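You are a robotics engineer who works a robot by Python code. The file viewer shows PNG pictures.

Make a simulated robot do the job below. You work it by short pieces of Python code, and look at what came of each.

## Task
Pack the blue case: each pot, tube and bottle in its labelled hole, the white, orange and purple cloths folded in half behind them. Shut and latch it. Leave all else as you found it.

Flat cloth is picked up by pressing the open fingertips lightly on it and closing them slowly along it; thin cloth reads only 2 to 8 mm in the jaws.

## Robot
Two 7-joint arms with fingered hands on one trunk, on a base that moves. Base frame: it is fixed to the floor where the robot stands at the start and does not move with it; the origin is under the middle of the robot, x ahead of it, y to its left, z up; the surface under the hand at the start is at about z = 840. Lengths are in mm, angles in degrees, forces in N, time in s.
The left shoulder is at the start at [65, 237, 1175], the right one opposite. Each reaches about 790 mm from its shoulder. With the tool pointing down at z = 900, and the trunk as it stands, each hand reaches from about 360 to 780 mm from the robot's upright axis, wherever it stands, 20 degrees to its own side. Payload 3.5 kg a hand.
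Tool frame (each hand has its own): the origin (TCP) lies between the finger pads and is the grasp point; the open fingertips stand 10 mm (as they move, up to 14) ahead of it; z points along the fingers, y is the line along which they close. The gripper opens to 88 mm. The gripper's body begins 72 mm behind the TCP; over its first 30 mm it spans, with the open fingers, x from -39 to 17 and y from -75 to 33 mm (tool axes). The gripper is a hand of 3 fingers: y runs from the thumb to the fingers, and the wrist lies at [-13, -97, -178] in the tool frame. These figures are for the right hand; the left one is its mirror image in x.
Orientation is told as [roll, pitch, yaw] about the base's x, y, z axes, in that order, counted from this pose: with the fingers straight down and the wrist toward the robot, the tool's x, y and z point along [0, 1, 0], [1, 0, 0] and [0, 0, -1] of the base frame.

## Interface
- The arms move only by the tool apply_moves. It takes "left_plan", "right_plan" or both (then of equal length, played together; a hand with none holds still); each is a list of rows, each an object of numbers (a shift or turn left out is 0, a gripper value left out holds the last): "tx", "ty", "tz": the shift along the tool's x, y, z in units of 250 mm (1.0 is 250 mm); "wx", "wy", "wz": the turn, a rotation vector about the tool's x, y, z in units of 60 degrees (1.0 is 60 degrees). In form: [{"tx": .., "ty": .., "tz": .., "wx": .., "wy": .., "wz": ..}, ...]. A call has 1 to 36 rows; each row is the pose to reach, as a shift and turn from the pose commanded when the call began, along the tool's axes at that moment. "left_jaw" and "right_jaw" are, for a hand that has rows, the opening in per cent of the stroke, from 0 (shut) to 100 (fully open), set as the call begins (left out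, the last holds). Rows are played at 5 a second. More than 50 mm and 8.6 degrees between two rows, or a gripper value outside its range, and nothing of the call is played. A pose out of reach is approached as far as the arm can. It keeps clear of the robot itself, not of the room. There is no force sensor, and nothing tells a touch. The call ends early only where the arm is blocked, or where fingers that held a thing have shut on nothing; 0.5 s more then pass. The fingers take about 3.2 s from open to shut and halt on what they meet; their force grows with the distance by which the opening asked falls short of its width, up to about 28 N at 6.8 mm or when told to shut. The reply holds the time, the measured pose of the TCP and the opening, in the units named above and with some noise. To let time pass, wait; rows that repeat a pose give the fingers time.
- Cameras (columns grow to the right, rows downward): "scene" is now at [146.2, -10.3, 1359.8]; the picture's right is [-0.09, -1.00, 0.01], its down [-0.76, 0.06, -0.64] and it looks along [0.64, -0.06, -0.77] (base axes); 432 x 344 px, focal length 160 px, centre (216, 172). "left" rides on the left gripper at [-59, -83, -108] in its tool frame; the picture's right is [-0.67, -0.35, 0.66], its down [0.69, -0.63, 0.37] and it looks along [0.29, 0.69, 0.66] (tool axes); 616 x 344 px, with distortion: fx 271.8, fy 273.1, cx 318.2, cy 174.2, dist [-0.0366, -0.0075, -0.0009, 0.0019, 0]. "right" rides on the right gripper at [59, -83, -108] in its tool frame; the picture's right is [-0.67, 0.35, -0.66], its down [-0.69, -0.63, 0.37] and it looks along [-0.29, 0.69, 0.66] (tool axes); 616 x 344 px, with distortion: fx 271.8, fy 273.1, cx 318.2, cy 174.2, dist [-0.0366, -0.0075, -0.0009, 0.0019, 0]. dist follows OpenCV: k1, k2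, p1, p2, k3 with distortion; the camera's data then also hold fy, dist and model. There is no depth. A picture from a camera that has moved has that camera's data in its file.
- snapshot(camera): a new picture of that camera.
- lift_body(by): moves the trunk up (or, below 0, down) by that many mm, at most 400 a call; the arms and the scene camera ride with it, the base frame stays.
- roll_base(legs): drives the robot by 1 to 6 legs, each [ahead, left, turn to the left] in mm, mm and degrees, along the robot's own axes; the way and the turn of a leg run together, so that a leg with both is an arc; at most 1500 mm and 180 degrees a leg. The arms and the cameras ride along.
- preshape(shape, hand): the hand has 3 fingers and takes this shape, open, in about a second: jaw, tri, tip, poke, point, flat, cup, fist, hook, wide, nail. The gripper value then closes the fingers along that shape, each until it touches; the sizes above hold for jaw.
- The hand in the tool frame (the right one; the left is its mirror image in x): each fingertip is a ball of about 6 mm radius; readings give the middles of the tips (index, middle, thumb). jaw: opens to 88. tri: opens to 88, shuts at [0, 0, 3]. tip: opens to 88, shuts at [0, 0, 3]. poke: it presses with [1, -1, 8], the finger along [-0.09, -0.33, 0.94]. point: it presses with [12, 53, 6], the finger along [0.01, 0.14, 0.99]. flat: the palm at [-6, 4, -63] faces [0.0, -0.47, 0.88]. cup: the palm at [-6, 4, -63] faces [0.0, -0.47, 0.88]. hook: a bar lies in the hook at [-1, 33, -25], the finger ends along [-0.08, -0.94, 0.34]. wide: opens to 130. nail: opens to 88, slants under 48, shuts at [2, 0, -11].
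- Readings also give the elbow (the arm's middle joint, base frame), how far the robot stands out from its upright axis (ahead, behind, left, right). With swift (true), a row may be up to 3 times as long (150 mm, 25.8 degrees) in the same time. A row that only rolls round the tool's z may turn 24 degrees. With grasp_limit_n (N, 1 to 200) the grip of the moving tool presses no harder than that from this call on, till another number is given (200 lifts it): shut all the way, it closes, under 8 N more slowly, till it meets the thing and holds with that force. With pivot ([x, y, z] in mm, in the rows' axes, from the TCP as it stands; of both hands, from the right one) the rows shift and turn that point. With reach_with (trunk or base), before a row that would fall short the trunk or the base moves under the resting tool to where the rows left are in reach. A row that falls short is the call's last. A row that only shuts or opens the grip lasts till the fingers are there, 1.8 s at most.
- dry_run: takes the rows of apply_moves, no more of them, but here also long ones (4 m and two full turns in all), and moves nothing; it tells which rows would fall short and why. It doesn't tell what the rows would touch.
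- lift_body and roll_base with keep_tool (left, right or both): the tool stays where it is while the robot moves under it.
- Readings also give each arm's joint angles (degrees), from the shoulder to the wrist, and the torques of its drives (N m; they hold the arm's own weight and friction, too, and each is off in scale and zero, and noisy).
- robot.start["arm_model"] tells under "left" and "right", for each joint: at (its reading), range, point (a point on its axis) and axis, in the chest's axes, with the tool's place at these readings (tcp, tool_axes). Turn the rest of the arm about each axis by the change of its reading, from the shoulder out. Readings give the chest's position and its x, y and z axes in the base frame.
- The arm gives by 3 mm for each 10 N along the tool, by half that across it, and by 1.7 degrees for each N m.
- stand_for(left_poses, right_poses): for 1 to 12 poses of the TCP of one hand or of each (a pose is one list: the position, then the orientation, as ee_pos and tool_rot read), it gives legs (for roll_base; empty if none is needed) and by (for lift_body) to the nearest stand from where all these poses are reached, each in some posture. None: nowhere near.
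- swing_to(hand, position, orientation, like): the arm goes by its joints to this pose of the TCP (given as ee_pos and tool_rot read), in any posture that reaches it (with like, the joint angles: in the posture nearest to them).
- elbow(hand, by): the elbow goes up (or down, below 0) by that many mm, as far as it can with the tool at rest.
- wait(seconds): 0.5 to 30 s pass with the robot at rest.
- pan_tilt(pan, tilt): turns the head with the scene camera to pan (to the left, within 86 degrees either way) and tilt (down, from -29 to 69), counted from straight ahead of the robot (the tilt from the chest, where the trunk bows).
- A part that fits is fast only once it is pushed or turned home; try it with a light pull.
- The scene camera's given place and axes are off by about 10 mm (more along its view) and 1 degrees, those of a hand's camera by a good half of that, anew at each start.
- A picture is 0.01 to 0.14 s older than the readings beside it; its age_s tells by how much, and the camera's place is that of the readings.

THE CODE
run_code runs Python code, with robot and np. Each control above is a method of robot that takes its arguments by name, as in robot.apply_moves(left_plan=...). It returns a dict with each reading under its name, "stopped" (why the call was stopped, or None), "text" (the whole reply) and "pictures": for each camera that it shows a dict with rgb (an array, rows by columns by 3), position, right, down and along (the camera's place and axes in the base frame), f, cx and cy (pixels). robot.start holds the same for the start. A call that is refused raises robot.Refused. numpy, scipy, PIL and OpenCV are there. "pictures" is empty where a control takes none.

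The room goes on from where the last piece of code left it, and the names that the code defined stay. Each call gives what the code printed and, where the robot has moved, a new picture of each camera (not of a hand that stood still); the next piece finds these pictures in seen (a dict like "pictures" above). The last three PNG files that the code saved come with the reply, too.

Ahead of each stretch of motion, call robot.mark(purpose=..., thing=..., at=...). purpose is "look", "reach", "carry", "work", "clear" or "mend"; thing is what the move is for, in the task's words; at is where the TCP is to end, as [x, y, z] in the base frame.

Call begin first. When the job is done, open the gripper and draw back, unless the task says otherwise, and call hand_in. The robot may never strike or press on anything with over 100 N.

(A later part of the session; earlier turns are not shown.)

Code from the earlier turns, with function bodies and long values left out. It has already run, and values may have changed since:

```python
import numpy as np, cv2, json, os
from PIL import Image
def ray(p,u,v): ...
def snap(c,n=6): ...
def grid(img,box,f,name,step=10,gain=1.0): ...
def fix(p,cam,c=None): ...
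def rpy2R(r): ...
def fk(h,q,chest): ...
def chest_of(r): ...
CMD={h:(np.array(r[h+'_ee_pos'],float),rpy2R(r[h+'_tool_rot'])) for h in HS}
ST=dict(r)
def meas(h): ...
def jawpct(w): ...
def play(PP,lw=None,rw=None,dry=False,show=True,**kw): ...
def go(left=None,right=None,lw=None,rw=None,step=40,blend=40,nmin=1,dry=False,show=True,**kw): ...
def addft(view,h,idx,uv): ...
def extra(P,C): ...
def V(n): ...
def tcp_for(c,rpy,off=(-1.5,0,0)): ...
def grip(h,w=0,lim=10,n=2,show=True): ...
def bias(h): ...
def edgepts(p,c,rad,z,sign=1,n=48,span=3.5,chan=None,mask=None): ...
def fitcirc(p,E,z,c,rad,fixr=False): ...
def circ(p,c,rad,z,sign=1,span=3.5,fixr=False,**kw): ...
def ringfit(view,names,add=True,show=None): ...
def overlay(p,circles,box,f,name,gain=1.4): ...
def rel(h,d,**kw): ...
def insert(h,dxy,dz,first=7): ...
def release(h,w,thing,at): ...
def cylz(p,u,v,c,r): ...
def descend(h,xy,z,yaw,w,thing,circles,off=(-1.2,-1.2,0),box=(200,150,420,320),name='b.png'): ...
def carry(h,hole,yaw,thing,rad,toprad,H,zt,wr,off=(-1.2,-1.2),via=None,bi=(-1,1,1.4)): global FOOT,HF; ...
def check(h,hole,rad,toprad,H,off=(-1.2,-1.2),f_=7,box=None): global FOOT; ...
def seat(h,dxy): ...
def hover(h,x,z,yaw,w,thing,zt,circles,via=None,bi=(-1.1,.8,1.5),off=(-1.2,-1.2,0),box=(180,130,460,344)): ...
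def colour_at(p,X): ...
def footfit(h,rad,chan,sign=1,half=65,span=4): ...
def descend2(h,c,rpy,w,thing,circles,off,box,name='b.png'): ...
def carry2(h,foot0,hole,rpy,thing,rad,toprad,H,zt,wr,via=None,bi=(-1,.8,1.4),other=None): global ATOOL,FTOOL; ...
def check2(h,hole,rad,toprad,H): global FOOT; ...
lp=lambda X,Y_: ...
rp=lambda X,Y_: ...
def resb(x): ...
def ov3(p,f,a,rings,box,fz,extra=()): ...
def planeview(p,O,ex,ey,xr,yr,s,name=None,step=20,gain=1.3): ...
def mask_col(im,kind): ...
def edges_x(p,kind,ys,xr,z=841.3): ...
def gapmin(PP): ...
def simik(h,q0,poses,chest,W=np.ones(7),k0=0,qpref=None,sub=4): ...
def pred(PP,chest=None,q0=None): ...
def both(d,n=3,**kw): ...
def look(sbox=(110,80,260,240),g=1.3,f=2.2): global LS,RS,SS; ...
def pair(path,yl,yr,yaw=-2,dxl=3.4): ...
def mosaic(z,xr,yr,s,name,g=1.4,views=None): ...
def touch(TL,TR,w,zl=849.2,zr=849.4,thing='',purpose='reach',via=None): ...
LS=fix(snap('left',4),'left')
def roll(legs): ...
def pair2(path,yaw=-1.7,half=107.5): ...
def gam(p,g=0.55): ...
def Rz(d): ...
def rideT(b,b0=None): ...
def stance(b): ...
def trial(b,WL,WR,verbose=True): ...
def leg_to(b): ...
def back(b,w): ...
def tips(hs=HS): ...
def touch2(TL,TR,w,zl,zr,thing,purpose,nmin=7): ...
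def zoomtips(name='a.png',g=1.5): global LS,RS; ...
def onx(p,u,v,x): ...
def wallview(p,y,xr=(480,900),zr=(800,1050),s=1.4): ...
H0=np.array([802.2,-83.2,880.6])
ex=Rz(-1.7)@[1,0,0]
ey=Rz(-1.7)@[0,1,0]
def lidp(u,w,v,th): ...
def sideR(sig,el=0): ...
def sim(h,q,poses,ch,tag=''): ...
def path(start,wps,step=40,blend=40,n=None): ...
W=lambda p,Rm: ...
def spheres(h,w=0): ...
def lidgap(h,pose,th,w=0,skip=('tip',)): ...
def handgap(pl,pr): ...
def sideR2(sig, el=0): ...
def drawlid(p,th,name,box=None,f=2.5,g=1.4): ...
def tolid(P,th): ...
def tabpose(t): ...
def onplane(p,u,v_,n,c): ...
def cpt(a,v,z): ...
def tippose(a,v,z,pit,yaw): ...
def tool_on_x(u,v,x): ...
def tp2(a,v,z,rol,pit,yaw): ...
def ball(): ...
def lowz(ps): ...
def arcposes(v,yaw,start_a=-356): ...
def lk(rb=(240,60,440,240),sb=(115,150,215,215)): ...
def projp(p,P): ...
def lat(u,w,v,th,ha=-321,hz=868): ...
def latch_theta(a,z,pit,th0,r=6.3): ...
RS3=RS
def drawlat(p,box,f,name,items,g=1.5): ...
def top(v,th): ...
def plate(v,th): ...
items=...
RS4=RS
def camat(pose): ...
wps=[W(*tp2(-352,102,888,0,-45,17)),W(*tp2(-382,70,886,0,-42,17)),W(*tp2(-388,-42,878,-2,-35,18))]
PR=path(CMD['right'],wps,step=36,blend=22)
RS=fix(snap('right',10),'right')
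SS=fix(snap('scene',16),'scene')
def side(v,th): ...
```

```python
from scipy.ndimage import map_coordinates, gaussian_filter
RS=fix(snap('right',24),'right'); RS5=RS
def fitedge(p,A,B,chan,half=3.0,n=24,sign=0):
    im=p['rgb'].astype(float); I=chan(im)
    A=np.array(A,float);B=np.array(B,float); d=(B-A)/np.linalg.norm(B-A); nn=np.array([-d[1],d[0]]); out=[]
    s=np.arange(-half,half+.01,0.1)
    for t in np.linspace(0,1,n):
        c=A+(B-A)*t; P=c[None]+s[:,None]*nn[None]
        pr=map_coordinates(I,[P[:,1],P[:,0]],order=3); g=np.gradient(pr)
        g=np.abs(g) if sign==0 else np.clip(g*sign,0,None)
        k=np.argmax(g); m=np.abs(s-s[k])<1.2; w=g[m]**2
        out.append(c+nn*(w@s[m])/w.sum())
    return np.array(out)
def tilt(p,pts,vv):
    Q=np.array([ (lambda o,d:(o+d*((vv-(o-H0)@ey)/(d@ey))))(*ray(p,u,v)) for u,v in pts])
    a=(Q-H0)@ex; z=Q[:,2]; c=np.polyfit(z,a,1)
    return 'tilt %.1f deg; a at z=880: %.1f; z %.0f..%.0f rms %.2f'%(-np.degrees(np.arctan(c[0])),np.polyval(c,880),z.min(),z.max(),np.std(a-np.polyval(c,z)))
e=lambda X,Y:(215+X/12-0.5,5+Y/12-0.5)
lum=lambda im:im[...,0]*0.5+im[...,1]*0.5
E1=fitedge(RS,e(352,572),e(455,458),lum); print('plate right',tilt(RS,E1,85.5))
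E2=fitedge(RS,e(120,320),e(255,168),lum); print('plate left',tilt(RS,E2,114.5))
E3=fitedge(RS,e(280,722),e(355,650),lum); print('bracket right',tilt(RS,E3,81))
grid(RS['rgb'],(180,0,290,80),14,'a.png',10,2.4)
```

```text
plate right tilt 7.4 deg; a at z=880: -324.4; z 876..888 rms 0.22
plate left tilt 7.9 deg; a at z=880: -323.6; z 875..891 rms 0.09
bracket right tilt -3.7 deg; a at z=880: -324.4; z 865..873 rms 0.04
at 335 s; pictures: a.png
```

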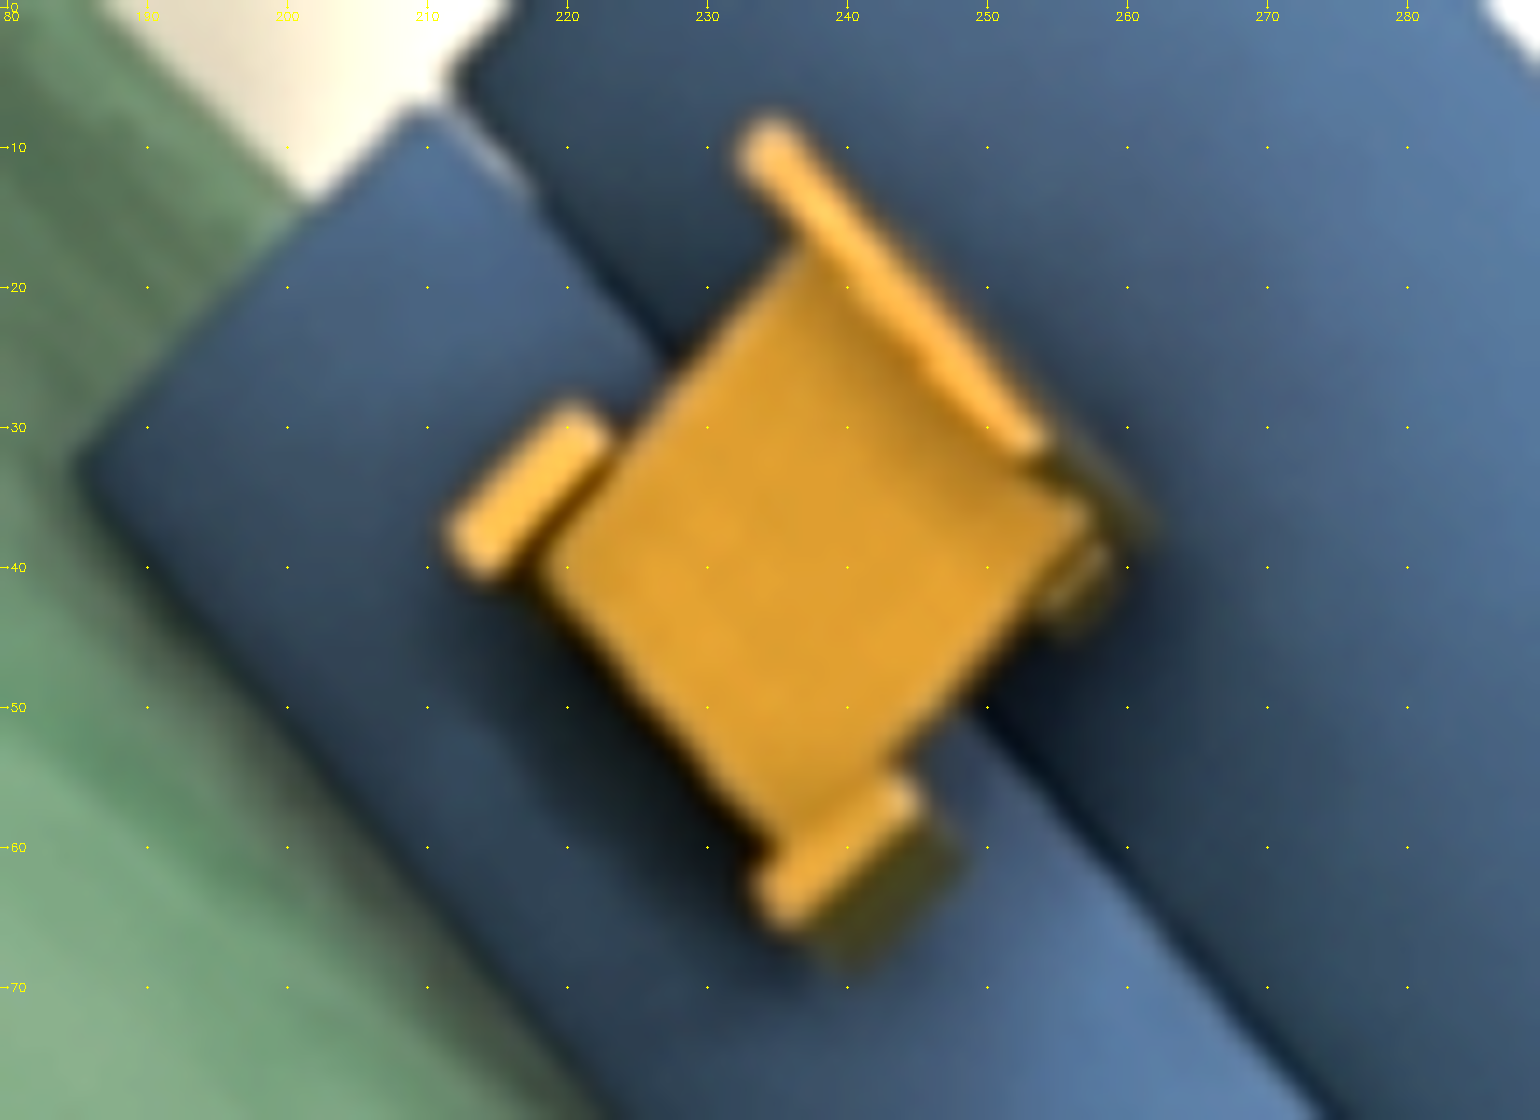

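```python
blu=lambda im:im[...,1]-im[...,2]*0.9
E4=fitedge(RS,(187.5,30),(199,17.5),blu); E5=fitedge(RS,(202.5,13.8),(207,9),lum,half=2)
for vv in (150,155): print('case corner',tilt(RS,E4,vv),tilt(RS,np.vstack([E4,E5]),vv))
E6=fitedge(RS,(213,34),(218,29.5),lum,half=2); print('left bracket',tilt(RS,E6,119))
# frontal view: same edges, to take out camera roll
for P,nm in ((RS4,'RS4'),(RS3,'RS3')):
    print(nm,(np.array(P['position'])-H0)@ey)
grid(RS['rgb'],(180,0,420,200),6,'a.png',20,2.4)
grid(RS4['rgb'],(235,95,360,215),10,'b.png',10,2.6)
```

```text
case corner tilt 1.0 deg; a at z=880: -314.7; z 848..865 rms 0.36 tilt -0.7 deg; a at z=880: -313.9; z 848..876 rms 0.28
case corner tilt 1.0 deg; a at z=880: -308.4; z 847..864 rms 0.37 tilt -0.7 deg; a at z=880: -307.6; z 847..876 rms 0.29
left bracket tilt -1.0 deg; a at z=880: -323.8; z 865..872 rms 0.06
RS4 90.3778882691195
RS3 91.12527390128344
at 335 s; pictures: a.png, b.png
```

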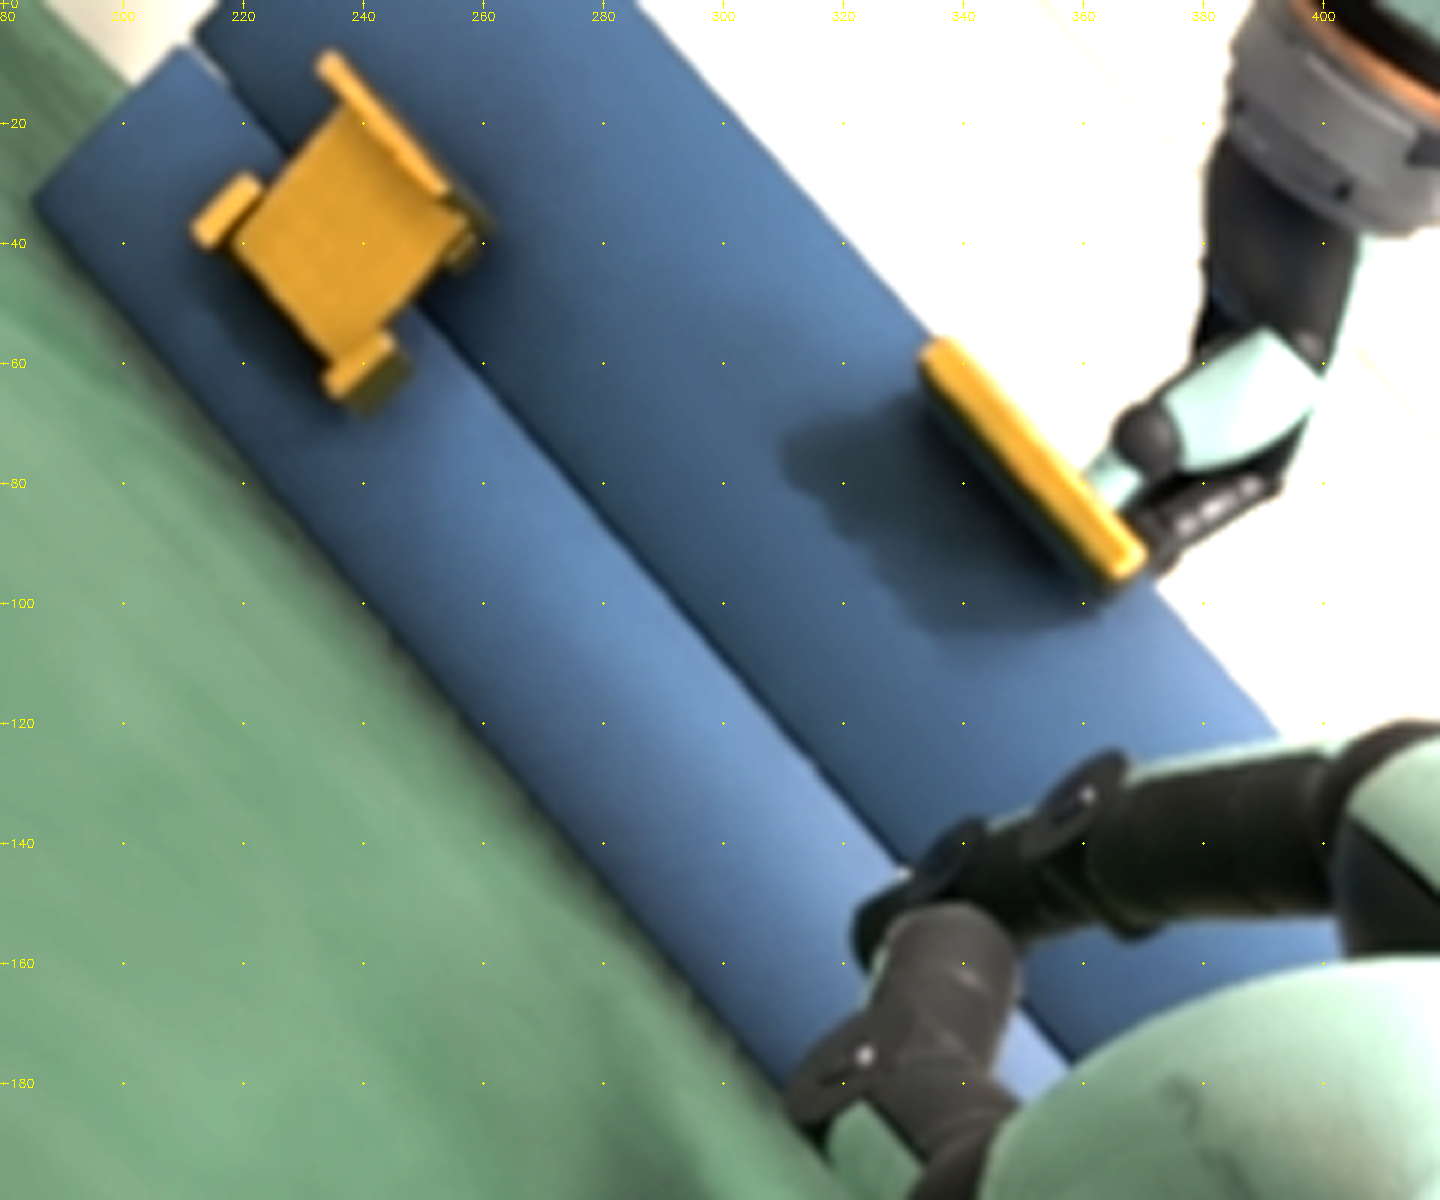

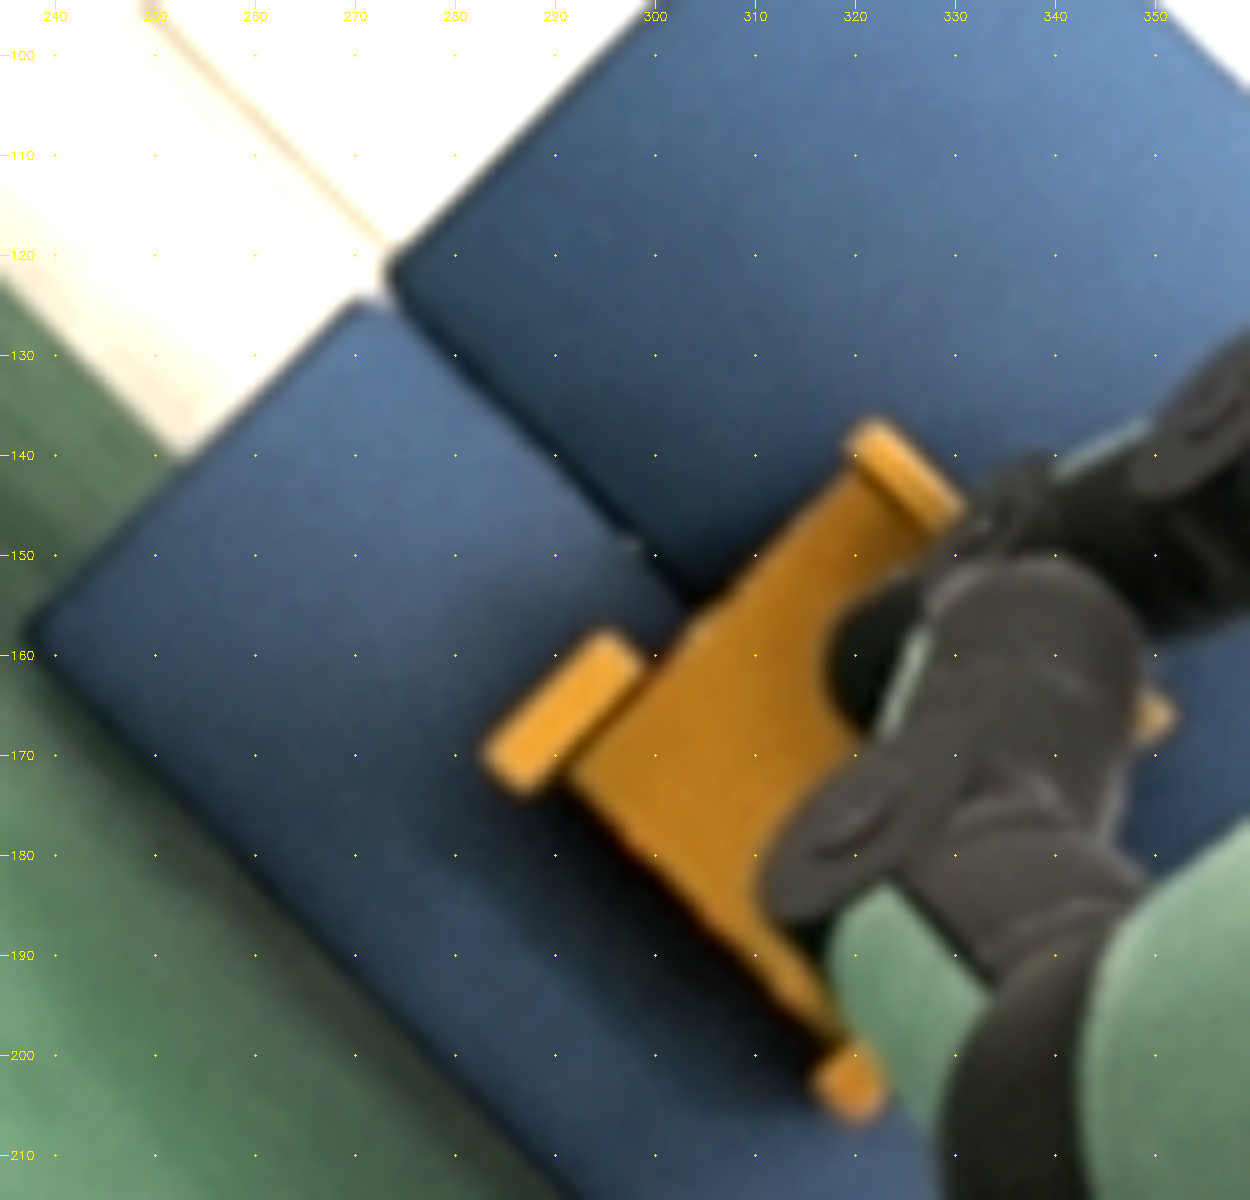

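```python
print([k for k in ST.keys()])
print(ST['right_joint torques'],ST['left_joint torques'])
print(np.array(robot.start['arm_model']['right']['range']))
```

```text
['stopped', 'text', 'time_s', 'left_ee_pos', 'left_tool_rot', 'left_grip_width', 'left_shape', 'left_fingertips', 'left_joint angles', 'left_joint torques', 'left_elbow', 'right_ee_pos', 'right_tool_rot', 'right_grip_width', 'right_shape', 'right_fingertips', 'right_joint angles', 'right_joint torques', 'right_elbow', 'trunk travel left (down, up)', 'robot x, y, heading', 'stands out', 'chest position', 'chest axes', 'head pan, tilt', 'pictures', "left joints allow a turn about the tool's z of", "right joints allow a turn about the tool's z of", 'stopped in row 3 (left hand)', 'stopped in row 3 (right hand)']
[8.96, 1.01, 4.31, 3.51, -0.5, -0.13, 0.06] [10.21, 3.18, 3.12, 1.27, 0.31, -0.26, 0.05]
[[ -66.  170.]
 [ -23.  147.]
 [-147.  147.]
 [   2.  144.]
 [-164.  164.]
 [-164.  164.]
 [-172.  172.]]
at 335 s; pictures: none, as the robot has not moved
```

```python
def Jpt(h,q,P,chest=None):
    t,Rt,pts,ax=fk(h,np.array(q,float),chest or chest_of(ST))
    return np.array([np.cross(ax[k],(P-pts[k])/1000) for k in range(7)])
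J=Jpt('right',[54,7,-84,90,-16,-77,114],np.array([470.1,28.7,890]))
print(J[:4].round(3))
for dt in ([11.86-9.15,-1.4+2.31,6.51-4.69,3.31-3.13],[14.56-9.15,-0.59+2.31,8.9-4.69,2.15-3.13]):
    print(np.linalg.lstsq(J[:4],np.array(dt),rcond=None)[0].round(1))
J=Jpt('left',ST['left_joint angles'],np.array([667,-62,940.])); print(J[:4].round(3))
# left hand plan
Lp,LR=CMD['left']
for v,yaw in ((-85,-25),(-85,-35),(0,-20),(90,-14)):
    tgt=cpt(-250,v,946); Rt=rpy2R([0,-4,yaw])
    PL=path(CMD['left'],[W(Lp+[-5,-4,20],LR),W(tgt+[0,0,18],Rt),W(tgt,Rt)],step=30,blend=15)
    print(v,yaw,len(PL)); pred({'left':PL})
    print('   gap',handgap(PL[-1],tp2(-357,-97.5,848.3,-10,-17,12)),handgap(PL[-1],tp2(-333,-97.5,892,0,-45,12)),handgap(PL[-1],tp2(-333,102,892,0,-45,12)))
```

```text
[[ 0.2  0.1  0.4]
 [ 0.3 -0.5 -0.2]
 [ 0.3 -0.1  0.3]
 [-0.3  0.2  0.3]]
[ 2.4 -1.8  4.6]
[10.7  0.5  6.4]
[[ 0.2 -0.2  0.6]
 [ 0.3  0.6  0.1]
 [ 0.1  0.   0.3]
 [-0.1 -0.3  0.2]]
-85 -25 8
 pred left elbow ymax 179 ymin 154 zmin 1033 end [ 355.  155. 1033.] [ 61.  27. -42.  94.  60. -99.  76.] maxerr 0.0
   gap 97 cam/palm 99 cam/knuckle 140 flange/palm
-85 -35 8
 pred left elbow ymax 180 ymin 166 zmin 1034 end [ 355.  166. 1034.] [ 61.  30. -41.  93.  63. -91.  62.] maxerr 0.0
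   gap 100 cam/palm 103 cam/knuckle 140 flange/palm
0 -20 7
 pred left elbow ymax 224 ymin 179 zmin 1027 end [ 340.  224. 1027.] [  54.   39.  -37.  104.   63. -101.   78.] maxerr 0.0
   gap 125 cam/palm 131 cam/knuckle 110 flange/knuckle
90 -14 8
 pred left elbow ymax 291 ymin 179 zmin 1033 end [ 311.  291. 1033.] [ 46.  50. -31. 111.  66. -99.  78.] maxerr 0.0
   gap 178 cam/palm 188 cam/knuckle 99 cam/knuckle
at 335 s; pictures: none, as the robot has not moved
```

```python
YR=6
tgt=cpt(-252,-80,941.5); Rt=rpy2R([0,-4,-27])
PL=path(CMD['left'],[W(Lp+[-5,-4,22],LR),W(tgt+[3,2,24],Rt),W(tgt,Rt)],step=30,blend=14,n=10)
wps=[W(*tp2(-384,-88,862,-8,-23,9)),W(*tp2(-372,-97,852,-10,-18,YR)),W(*tp2(-357,-97.5,848.3,-10,-17,YR))]
PR=path(CMD['right'],wps,step=30,blend=14,n=len(PL))
print(len(PL),len(PR),lowz(PR)); pred({'left':PL,'right':PR}); print([handgap(a,b) for a,b in zip(PL,PR)]); print([round(p[2],1) for p,_ in PL])
play({'left':PL,'right':PR},dry=True)
```

```text
10 10 [847.3 858.3 847.6 850.3 873.6 884.6 872.7]
 pred left elbow ymax 179 ymin 163 zmin 1030 end [ 353.  163. 1030.] [ 60.  29. -42.  95.  60. -97.  73.] maxerr 0.0
 pred right elbow ymax -455 ymin -480 zmin 956 end [ 157. -455.  961.] [  46.   29.  -70.  118.   25. -104.   99.] maxerr 0.0
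['215 cam/knuckle', '214 cam/knuckle', '199 cam/knuckle', '184 cam/knuckle', '169 cam/knuckle', '156 cam/knuckle', '140 cam/palm', '121 cam/palm', '103 cam/palm', '94 cam/palm']
[np.float64(951.5), np.float64(964.2), np.float64(965.1), np.float64(965.2), np.float64(965.3), np.float64(965.3), np.float64(965.4), np.float64(962.2), np.float64(948.8), np.float64(941.5)]
['every row is in reach']
at 335 s; pictures: scene
```

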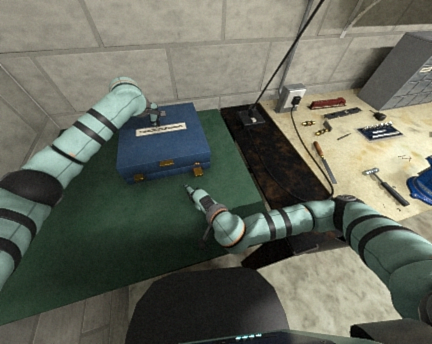

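```python
robot.mark(purpose='reach',thing='right latch of the blue case',at=[float(x) for x in PR[-1][0]])
play({'left':PL,'right':PR})
print(ball()); tips()
RS=fix(snap('right',8),'right'); RS6=RS; SS=fix(snap('scene',8),'scene')
drawlat(RS,(280,80,420,200),9,'a.png',[([lat(27.9,11.3,-99+14.5,100),lat(27.9,11.3,-99-14.5,100),lat(28.5,-8.1,-99-14.5,100),lat(28.5,-8.1,-99+14.5,100)],(255,0,0))],2.4)
grid(SS['rgb'],(115,120,235,215),10,'b.png',10,1.3)
```

```text
t 337.5 stopped None ["left joints allow a turn about the tool's z of: [120.0, -80.0]", "right joints allow a turn about the tool's z of: [60.0, -90.0]"] base [-24.8, -80.2, -12.4] chest [-17.1, -79.9, 1168.7] out [610.0, 260.0, 390.0, 390.0]
  left [547.3, -157.9, 946.9] [0.1, -4.5, -27.0] w 0.4 elb [356.0, 161.0, 1034.0] q [61, 29, -43, 96, 60, -97, 74] err [-0.6 -2.2  5.4]
  right [392.7, -187.1, 834.5] [-10.2, -17.0, 6.0] w 0.0 elb [157.0, -456.0, 959.0] q [45, 29, -70, 118, 24, -104, 99] err [-0.6 -0.9 -0.1]
[-356.6  -98.5  848.9]
 tips left [[-6.3, -2.8, 2.0], [9.0, 1.5, 2.3], [3.8, -5.5, -1.1]] [[542.1, -162.3, 944.7], [552.9, -150.6, 944.7], [544.1, -152.0, 947.6]] tq [7.6, 0.48, 0.88, 0.54]
 tips right [[10.8, 53.5, -0.6], [-7.9, -5.3, -48.1], [14.2, 26.2, -22.0]] [[442.8, -171.0, 848.9], [373.4, -188.4, 879.6], [410.2, -167.3, 860.5]] tq [9.43, 1.07, 4.31, 3.45]
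at 337 s; pictures: scene, right, left, a.png, b.png
```

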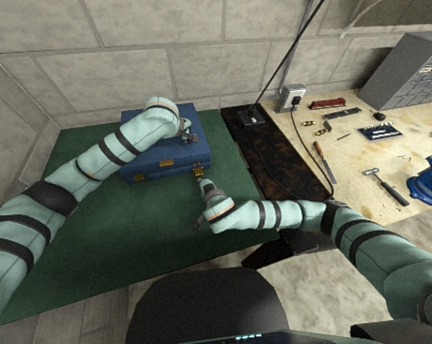

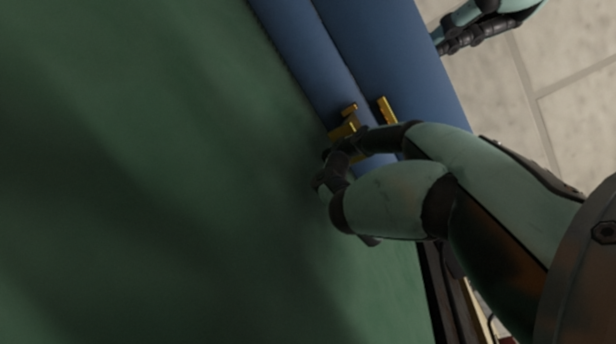

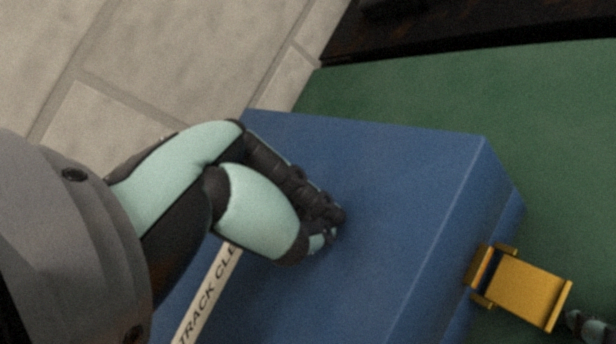

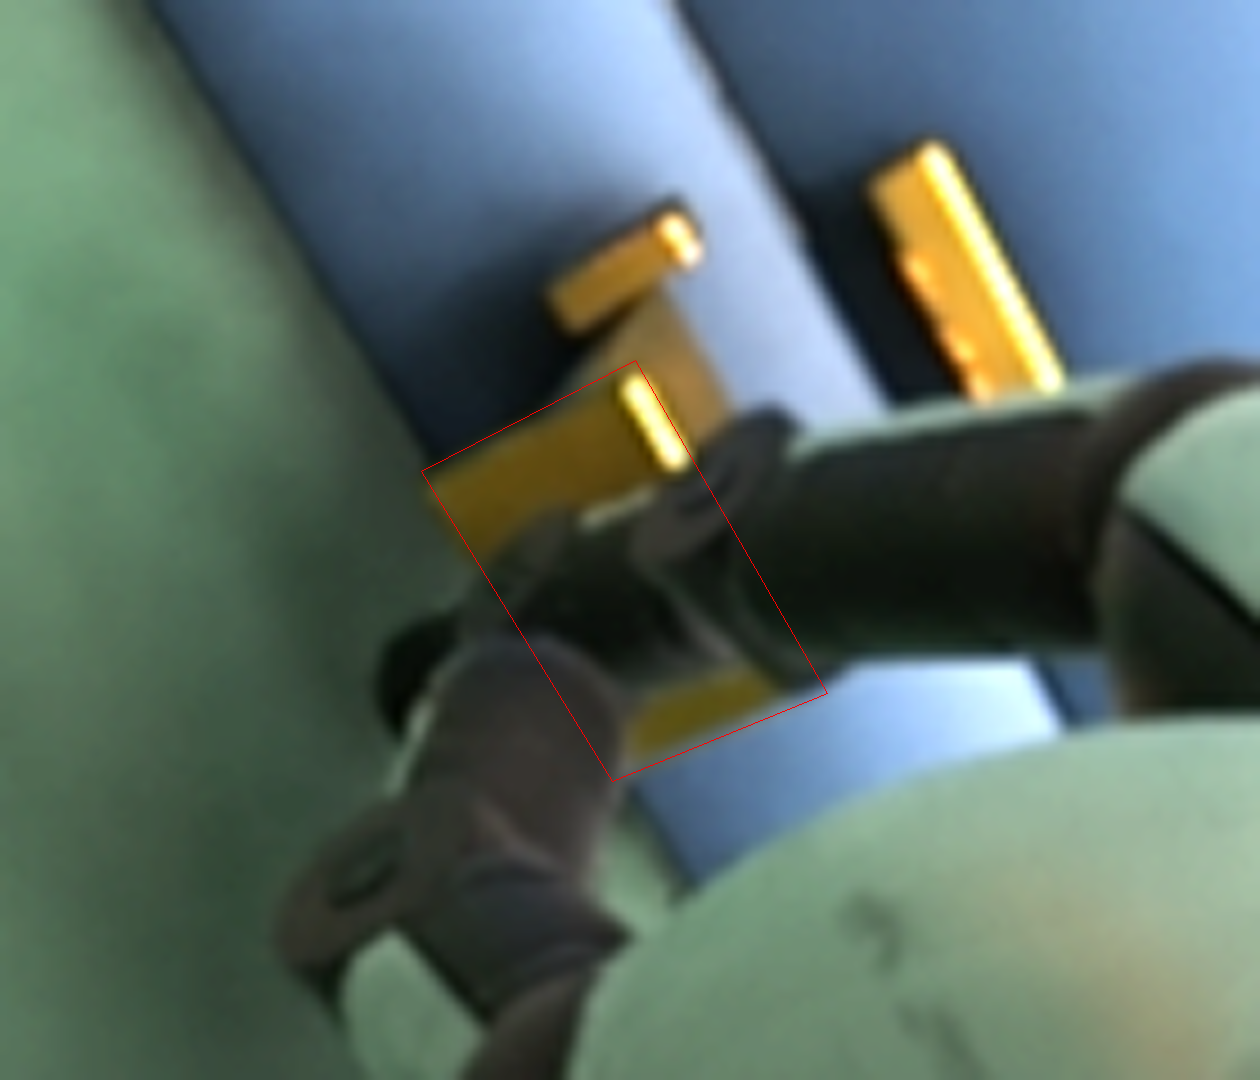

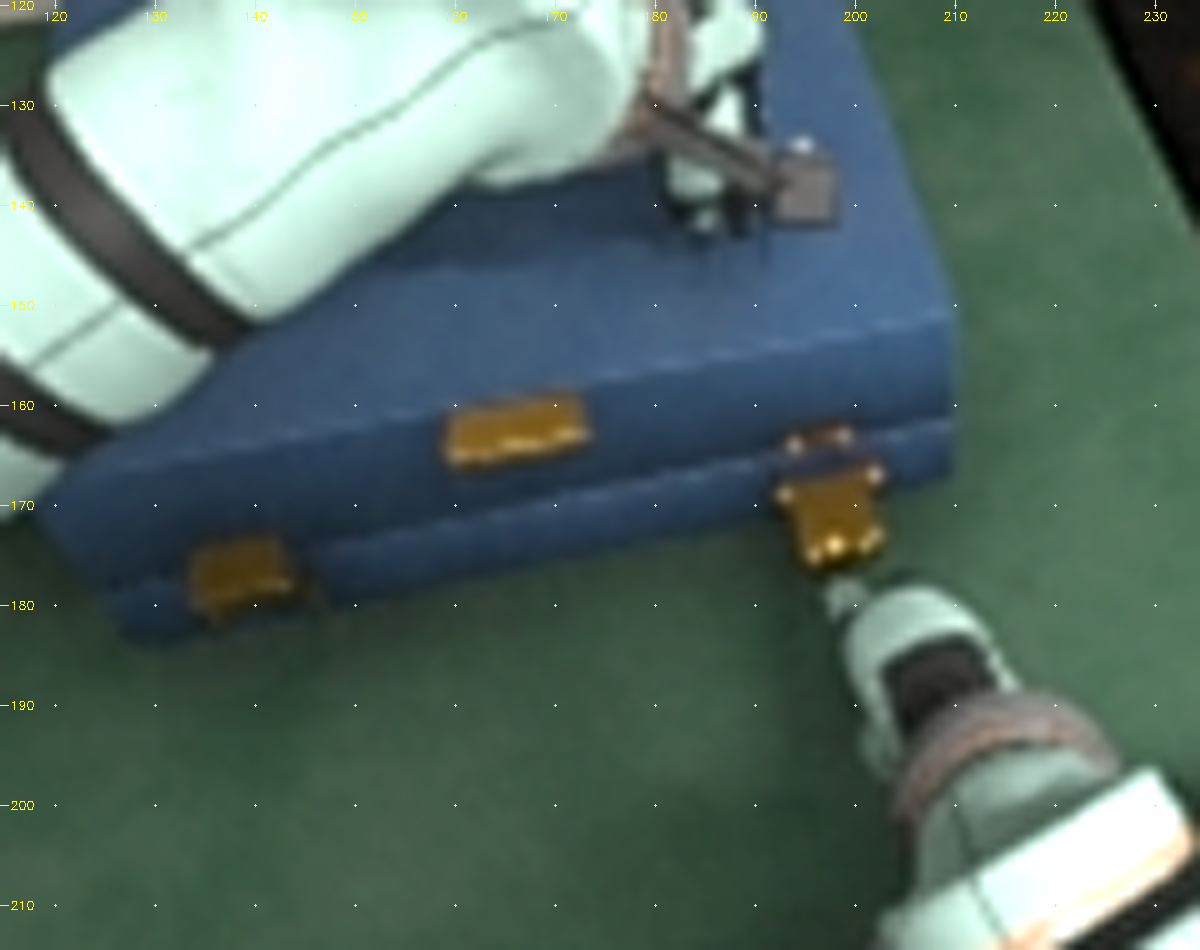

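```python
LS0=fix(snap('left',10),'left')
K=[(-351.5,847,-10,-17),(-349.5,849,-10,-18),(-348.5,854,-9,-22),(-347.2,859.5,-7,-27),(-345.5,866,-5,-32),(-344,873,-3,-37),(-341.5,880,-1,-42),(-338,886,0,-45),(-334.5,890,0,-46.5),(-331,892.5,0,-47),(-328.5,893.5,0,-47)]
PR=[tp2(a,-98.5,z,r,p,YR) for a,z,r,p in K]
print(lowz(PR)); pred({'right':PR})
robot.mark(purpose='work',thing='right latch of the blue case',at=[float(x) for x in PR[-1][0]])
play({'right':PR})
print(ball()); tips()
def lk2(v=-99.5,lb=(440,215,600,344)):
    global RS,LS
    RS=fix(snap('right',6),'right'); LS=fix(snap('left',12),'left')
    drawlat(RS,(270,110,380,220),9,'b.png',[],2.4)
    drawlat(LS,lb,9,'a.png',[(top(v,0),(255,0,0)),(top(v,8),(0,255,0)),([cpt(-313,v+13.5,895),cpt(-313,v-13.5,895),cpt(-320,v-13.5,895),cpt(-320,v+13.5,895)],(255,255,0))],1.6)
lk2()
drawlat(LS0,(440,215,600,344),9,'c.png',[(top(-99.5,100),(255,0,0)),([cpt(-313,-99.5+13.5,895),cpt(-313,-99.5-13.5,895),cpt(-320,-99.5-13.5,895),cpt(-320,-99.5+13.5,895)],(255,255,0))],1.6)
```

```text
[846.  857.  846.3 849.  853.6 858.8 860.1]
 pred right elbow ymax -455 ymin -484 zmin 963 end [ 145. -482.  971.] [ 46.  35. -80. 110. -21. -80. 120.] maxerr 0.0
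t 340.4 stopped None ["right joints allow a turn about the tool's z of: [80.0, -170.0]"] base [-24.9, -80.2, -12.4] chest [-19.0, -80.2, 1168.6] out [610.0, 260.0, 380.0, 420.0]
  right [432.8, -187.7, 853.1] [-0.1, -47.3, 6.7] w 80.6 elb [147.0, -486.0, 971.9] q [46, 35, -81, 110, -22, -80, 121] err [-3.9 -1.1 -1.9]
[-335.1  -99.7  886.9]
 tips left [[-5.9, -0.3, 2.2], [10.5, 1.4, 2.5], [2.1, -0.5, -0.5]] [[543.6, -163.4, 944.7], [552.6, -149.6, 944.5], [546.9, -156.1, 947.4]] tq [7.39, 1.92, 1.93, 0.68]
 tips right [[11.0, 47.2, 1.3], [-7.9, -5.3, -48.1], [14.2, 26.2, -22.0]] [[464.3, -172.9, 886.9], [395.0, -200.0, 881.8], [432.7, -173.4, 887.3]] tq [14.62, 1.98, 9.75, 3.15]
at 340 s; pictures: scene, right, b.png, a.png, c.png
```

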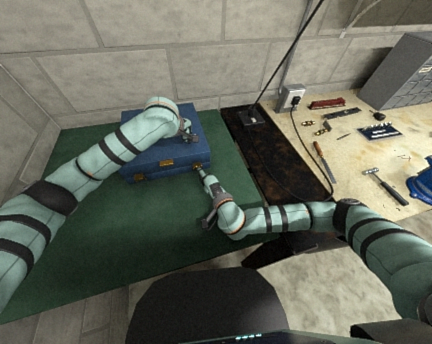

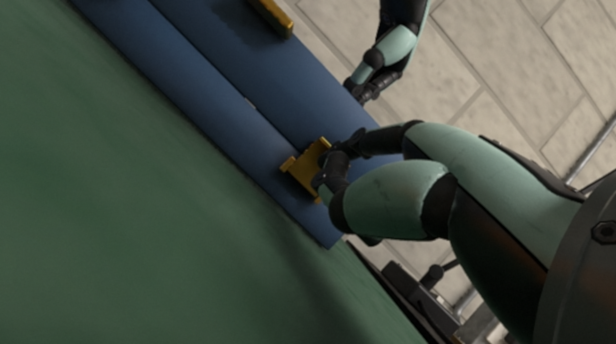

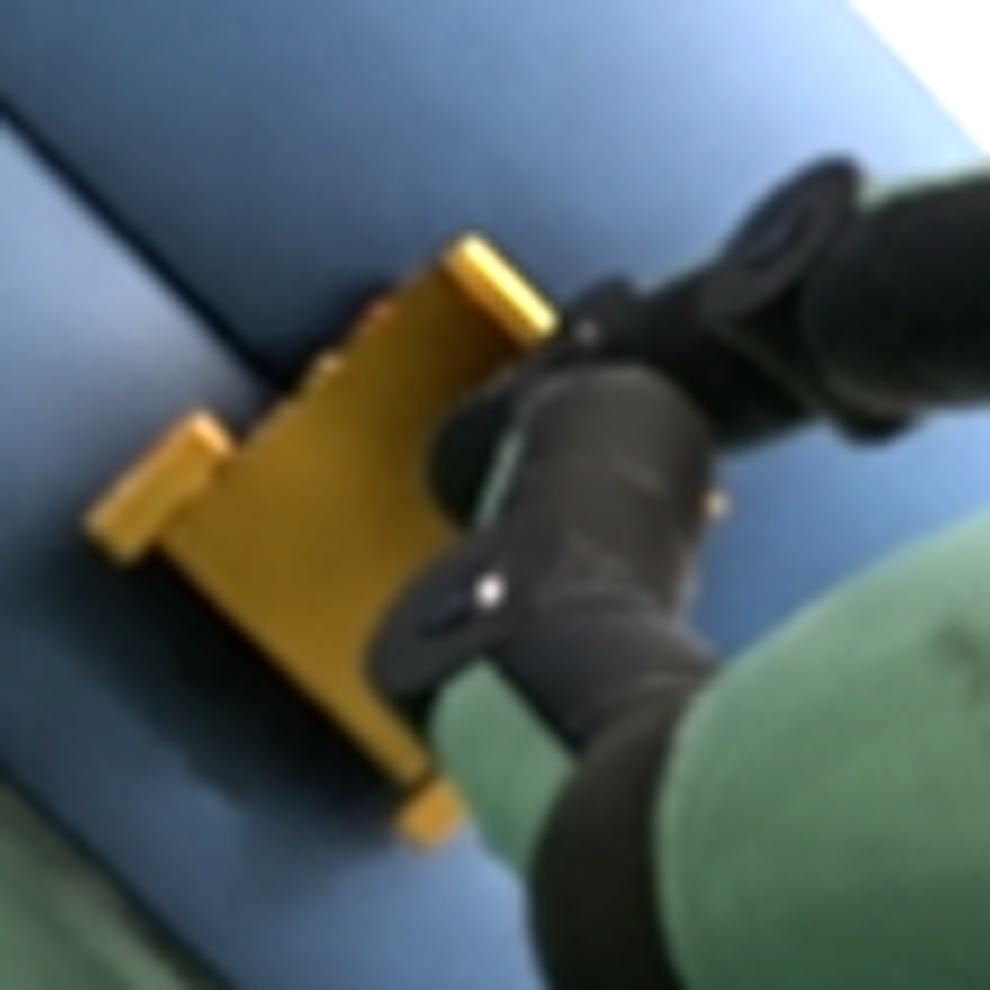

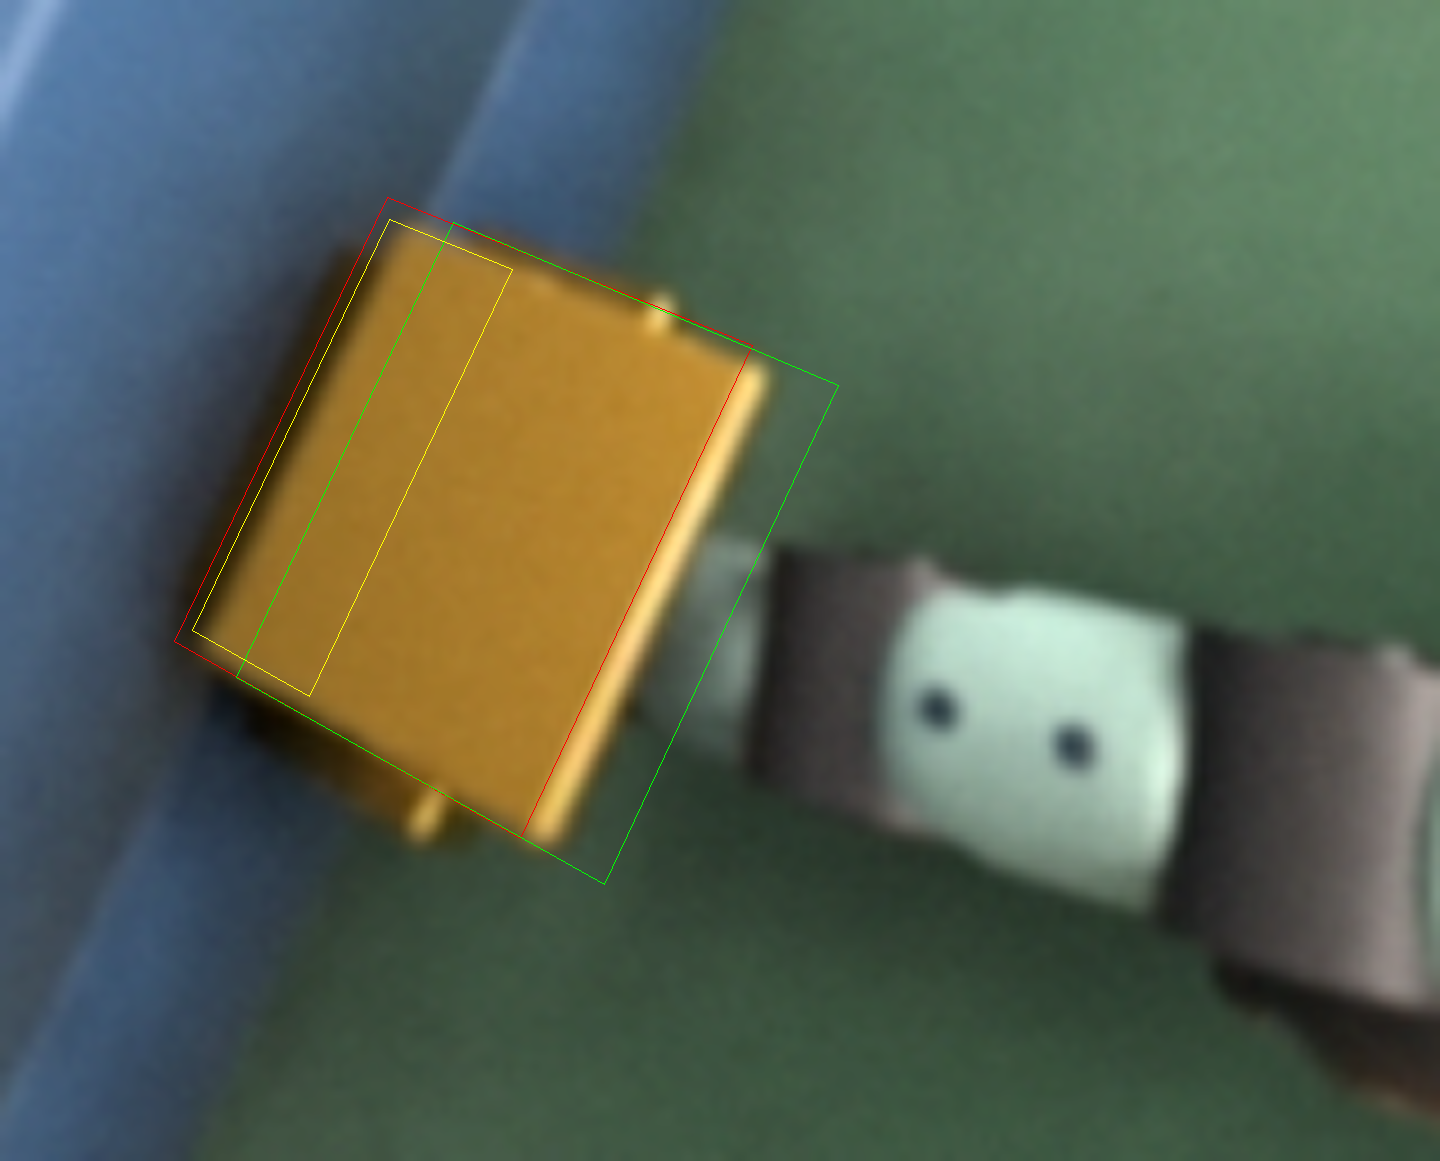

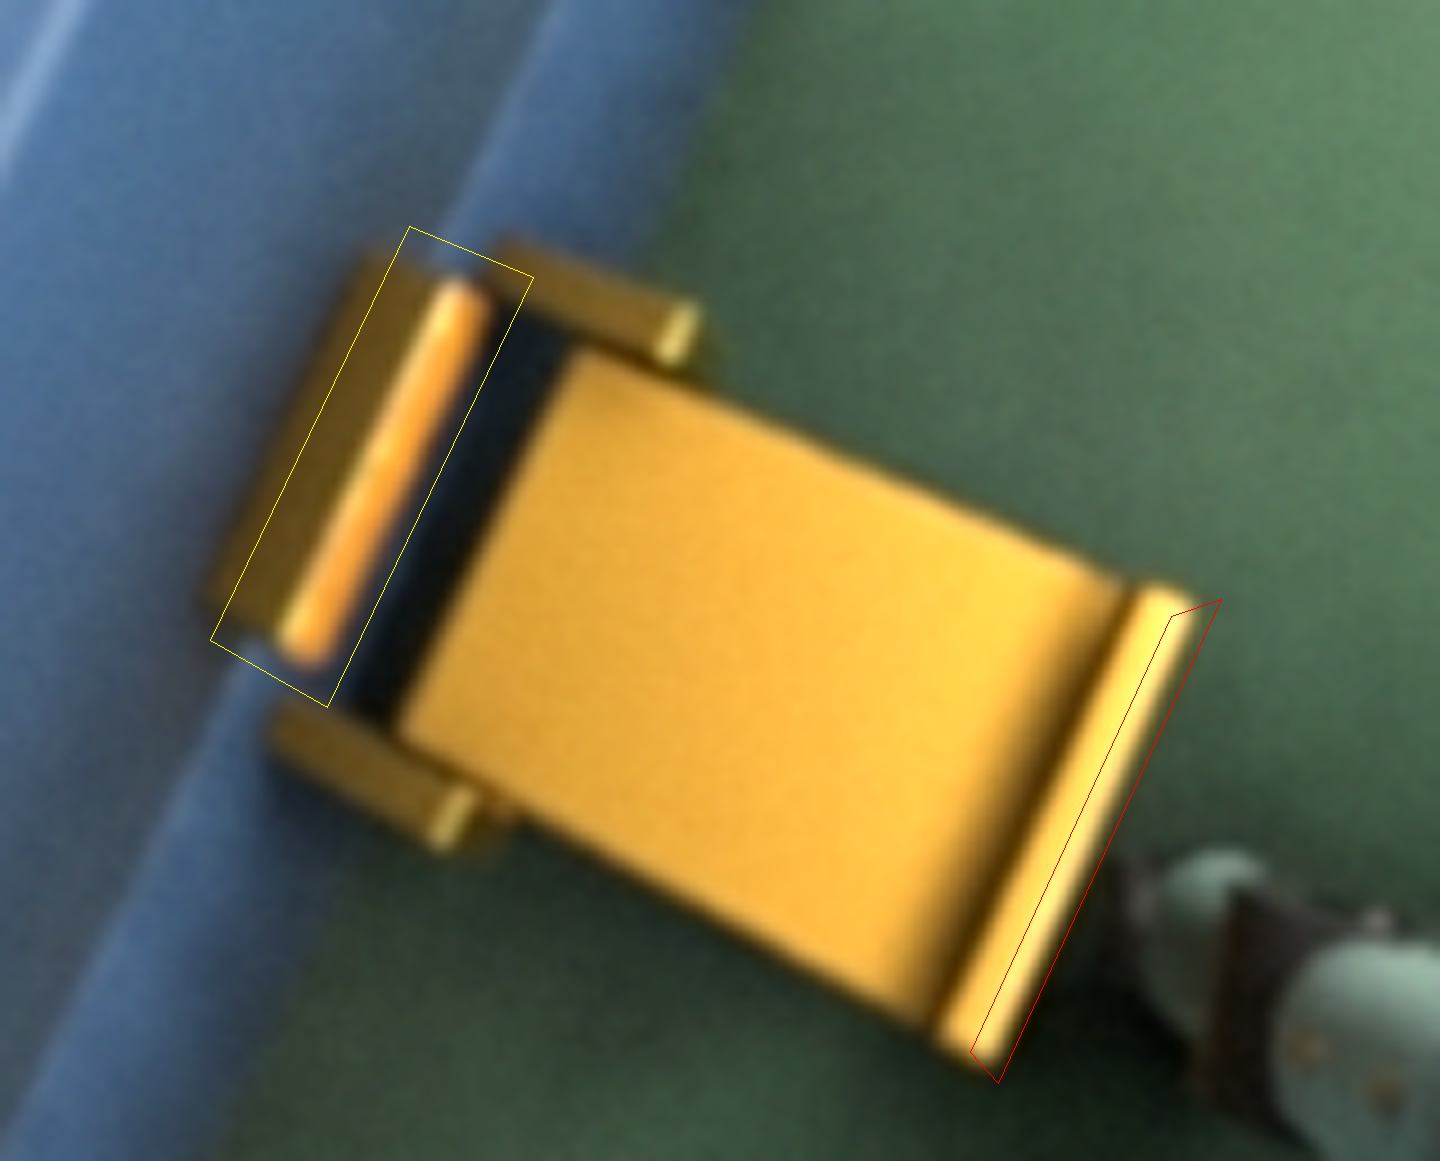

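```python
def latang(p,v):
    # inner hook edge and outer lip edge of the latch's top, against the lid's top front edge
    return None
def force(base=[9.3,1.1,4.4,3.3]):
    p,Rm=meas('right'); J=Jpt('right',ST['right_joint angles'],p+Rm@np.array(ST['right_fingertips'][0]))
    return np.linalg.lstsq(J[:4],np.array(ST['right_joint torques'][:4])-base,rcond=None)[0].round(1)
print(force())
LS1=LS
PR=[tp2(a,-98.5,z,0,-47,YR) for a,z in [(-326,894.2),(-323.5,895)]]
PL=[(CMD['left'][0]+[0,0,-dz],CMD['left'][1]) for dz in (1.5,2.5)]
robot.mark(purpose='work',thing='right latch of the blue case',at=[float(x) for x in PR[-1][0]])
play({'right':PR,'left':PL})
print(ball(),force()); tips()
lk2()
```

```text
[ 8.4 -1.5  7.8]
t 341.3 stopped None ["left joints allow a turn about the tool's z of: [120.0, -90.0]", "right joints allow a turn about the tool's z of: [80.0, -170.0]"] base [-24.8, -80.2, -12.4] chest [-19.7, -80.2, 1168.6] out [610.0, 260.0, 380.0, 420.0]
  right [436.4, -187.9, 853.6] [-0.4, -47.2, 6.9] w 80.6 elb [149.0, -485.0, 974.0] q [46, 35, -81, 110, -21, -79, 120] err [-5.3 -1.2 -2.9]
  left [545.6, -158.2, 946.4] [0.1, -4.3, -27.1] w 0.0 elb [356.0, 161.0, 1034.0] q [61, 29, -43, 95, 60, -96, 74] err [-2.3 -2.5  7.4]
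[-331.5  -99.7  887.3] [14.5 -2.  11.9]
 tips left [[-2.6, -2.5, 2.9], [9.2, 1.8, 1.9], [2.4, 1.3, -0.5]] [[542.4, -159.5, 943.3], [551.5, -150.9, 944.7], [547.8, -156.6, 947.0]] tq [6.46, 1.56, 0.47, -0.19]
 tips right [[11.0, 47.2, 1.3], [-7.9, -5.3, -48.1], [14.2, 26.2, -22.0]] [[467.9, -173.0, 887.3], [398.7, -200.1, 882.4], [436.4, -173.4, 887.7]] tq [18.49, 2.86, 12.32, 2.77]
at 341 s; pictures: scene, right, b.png, a.png
```

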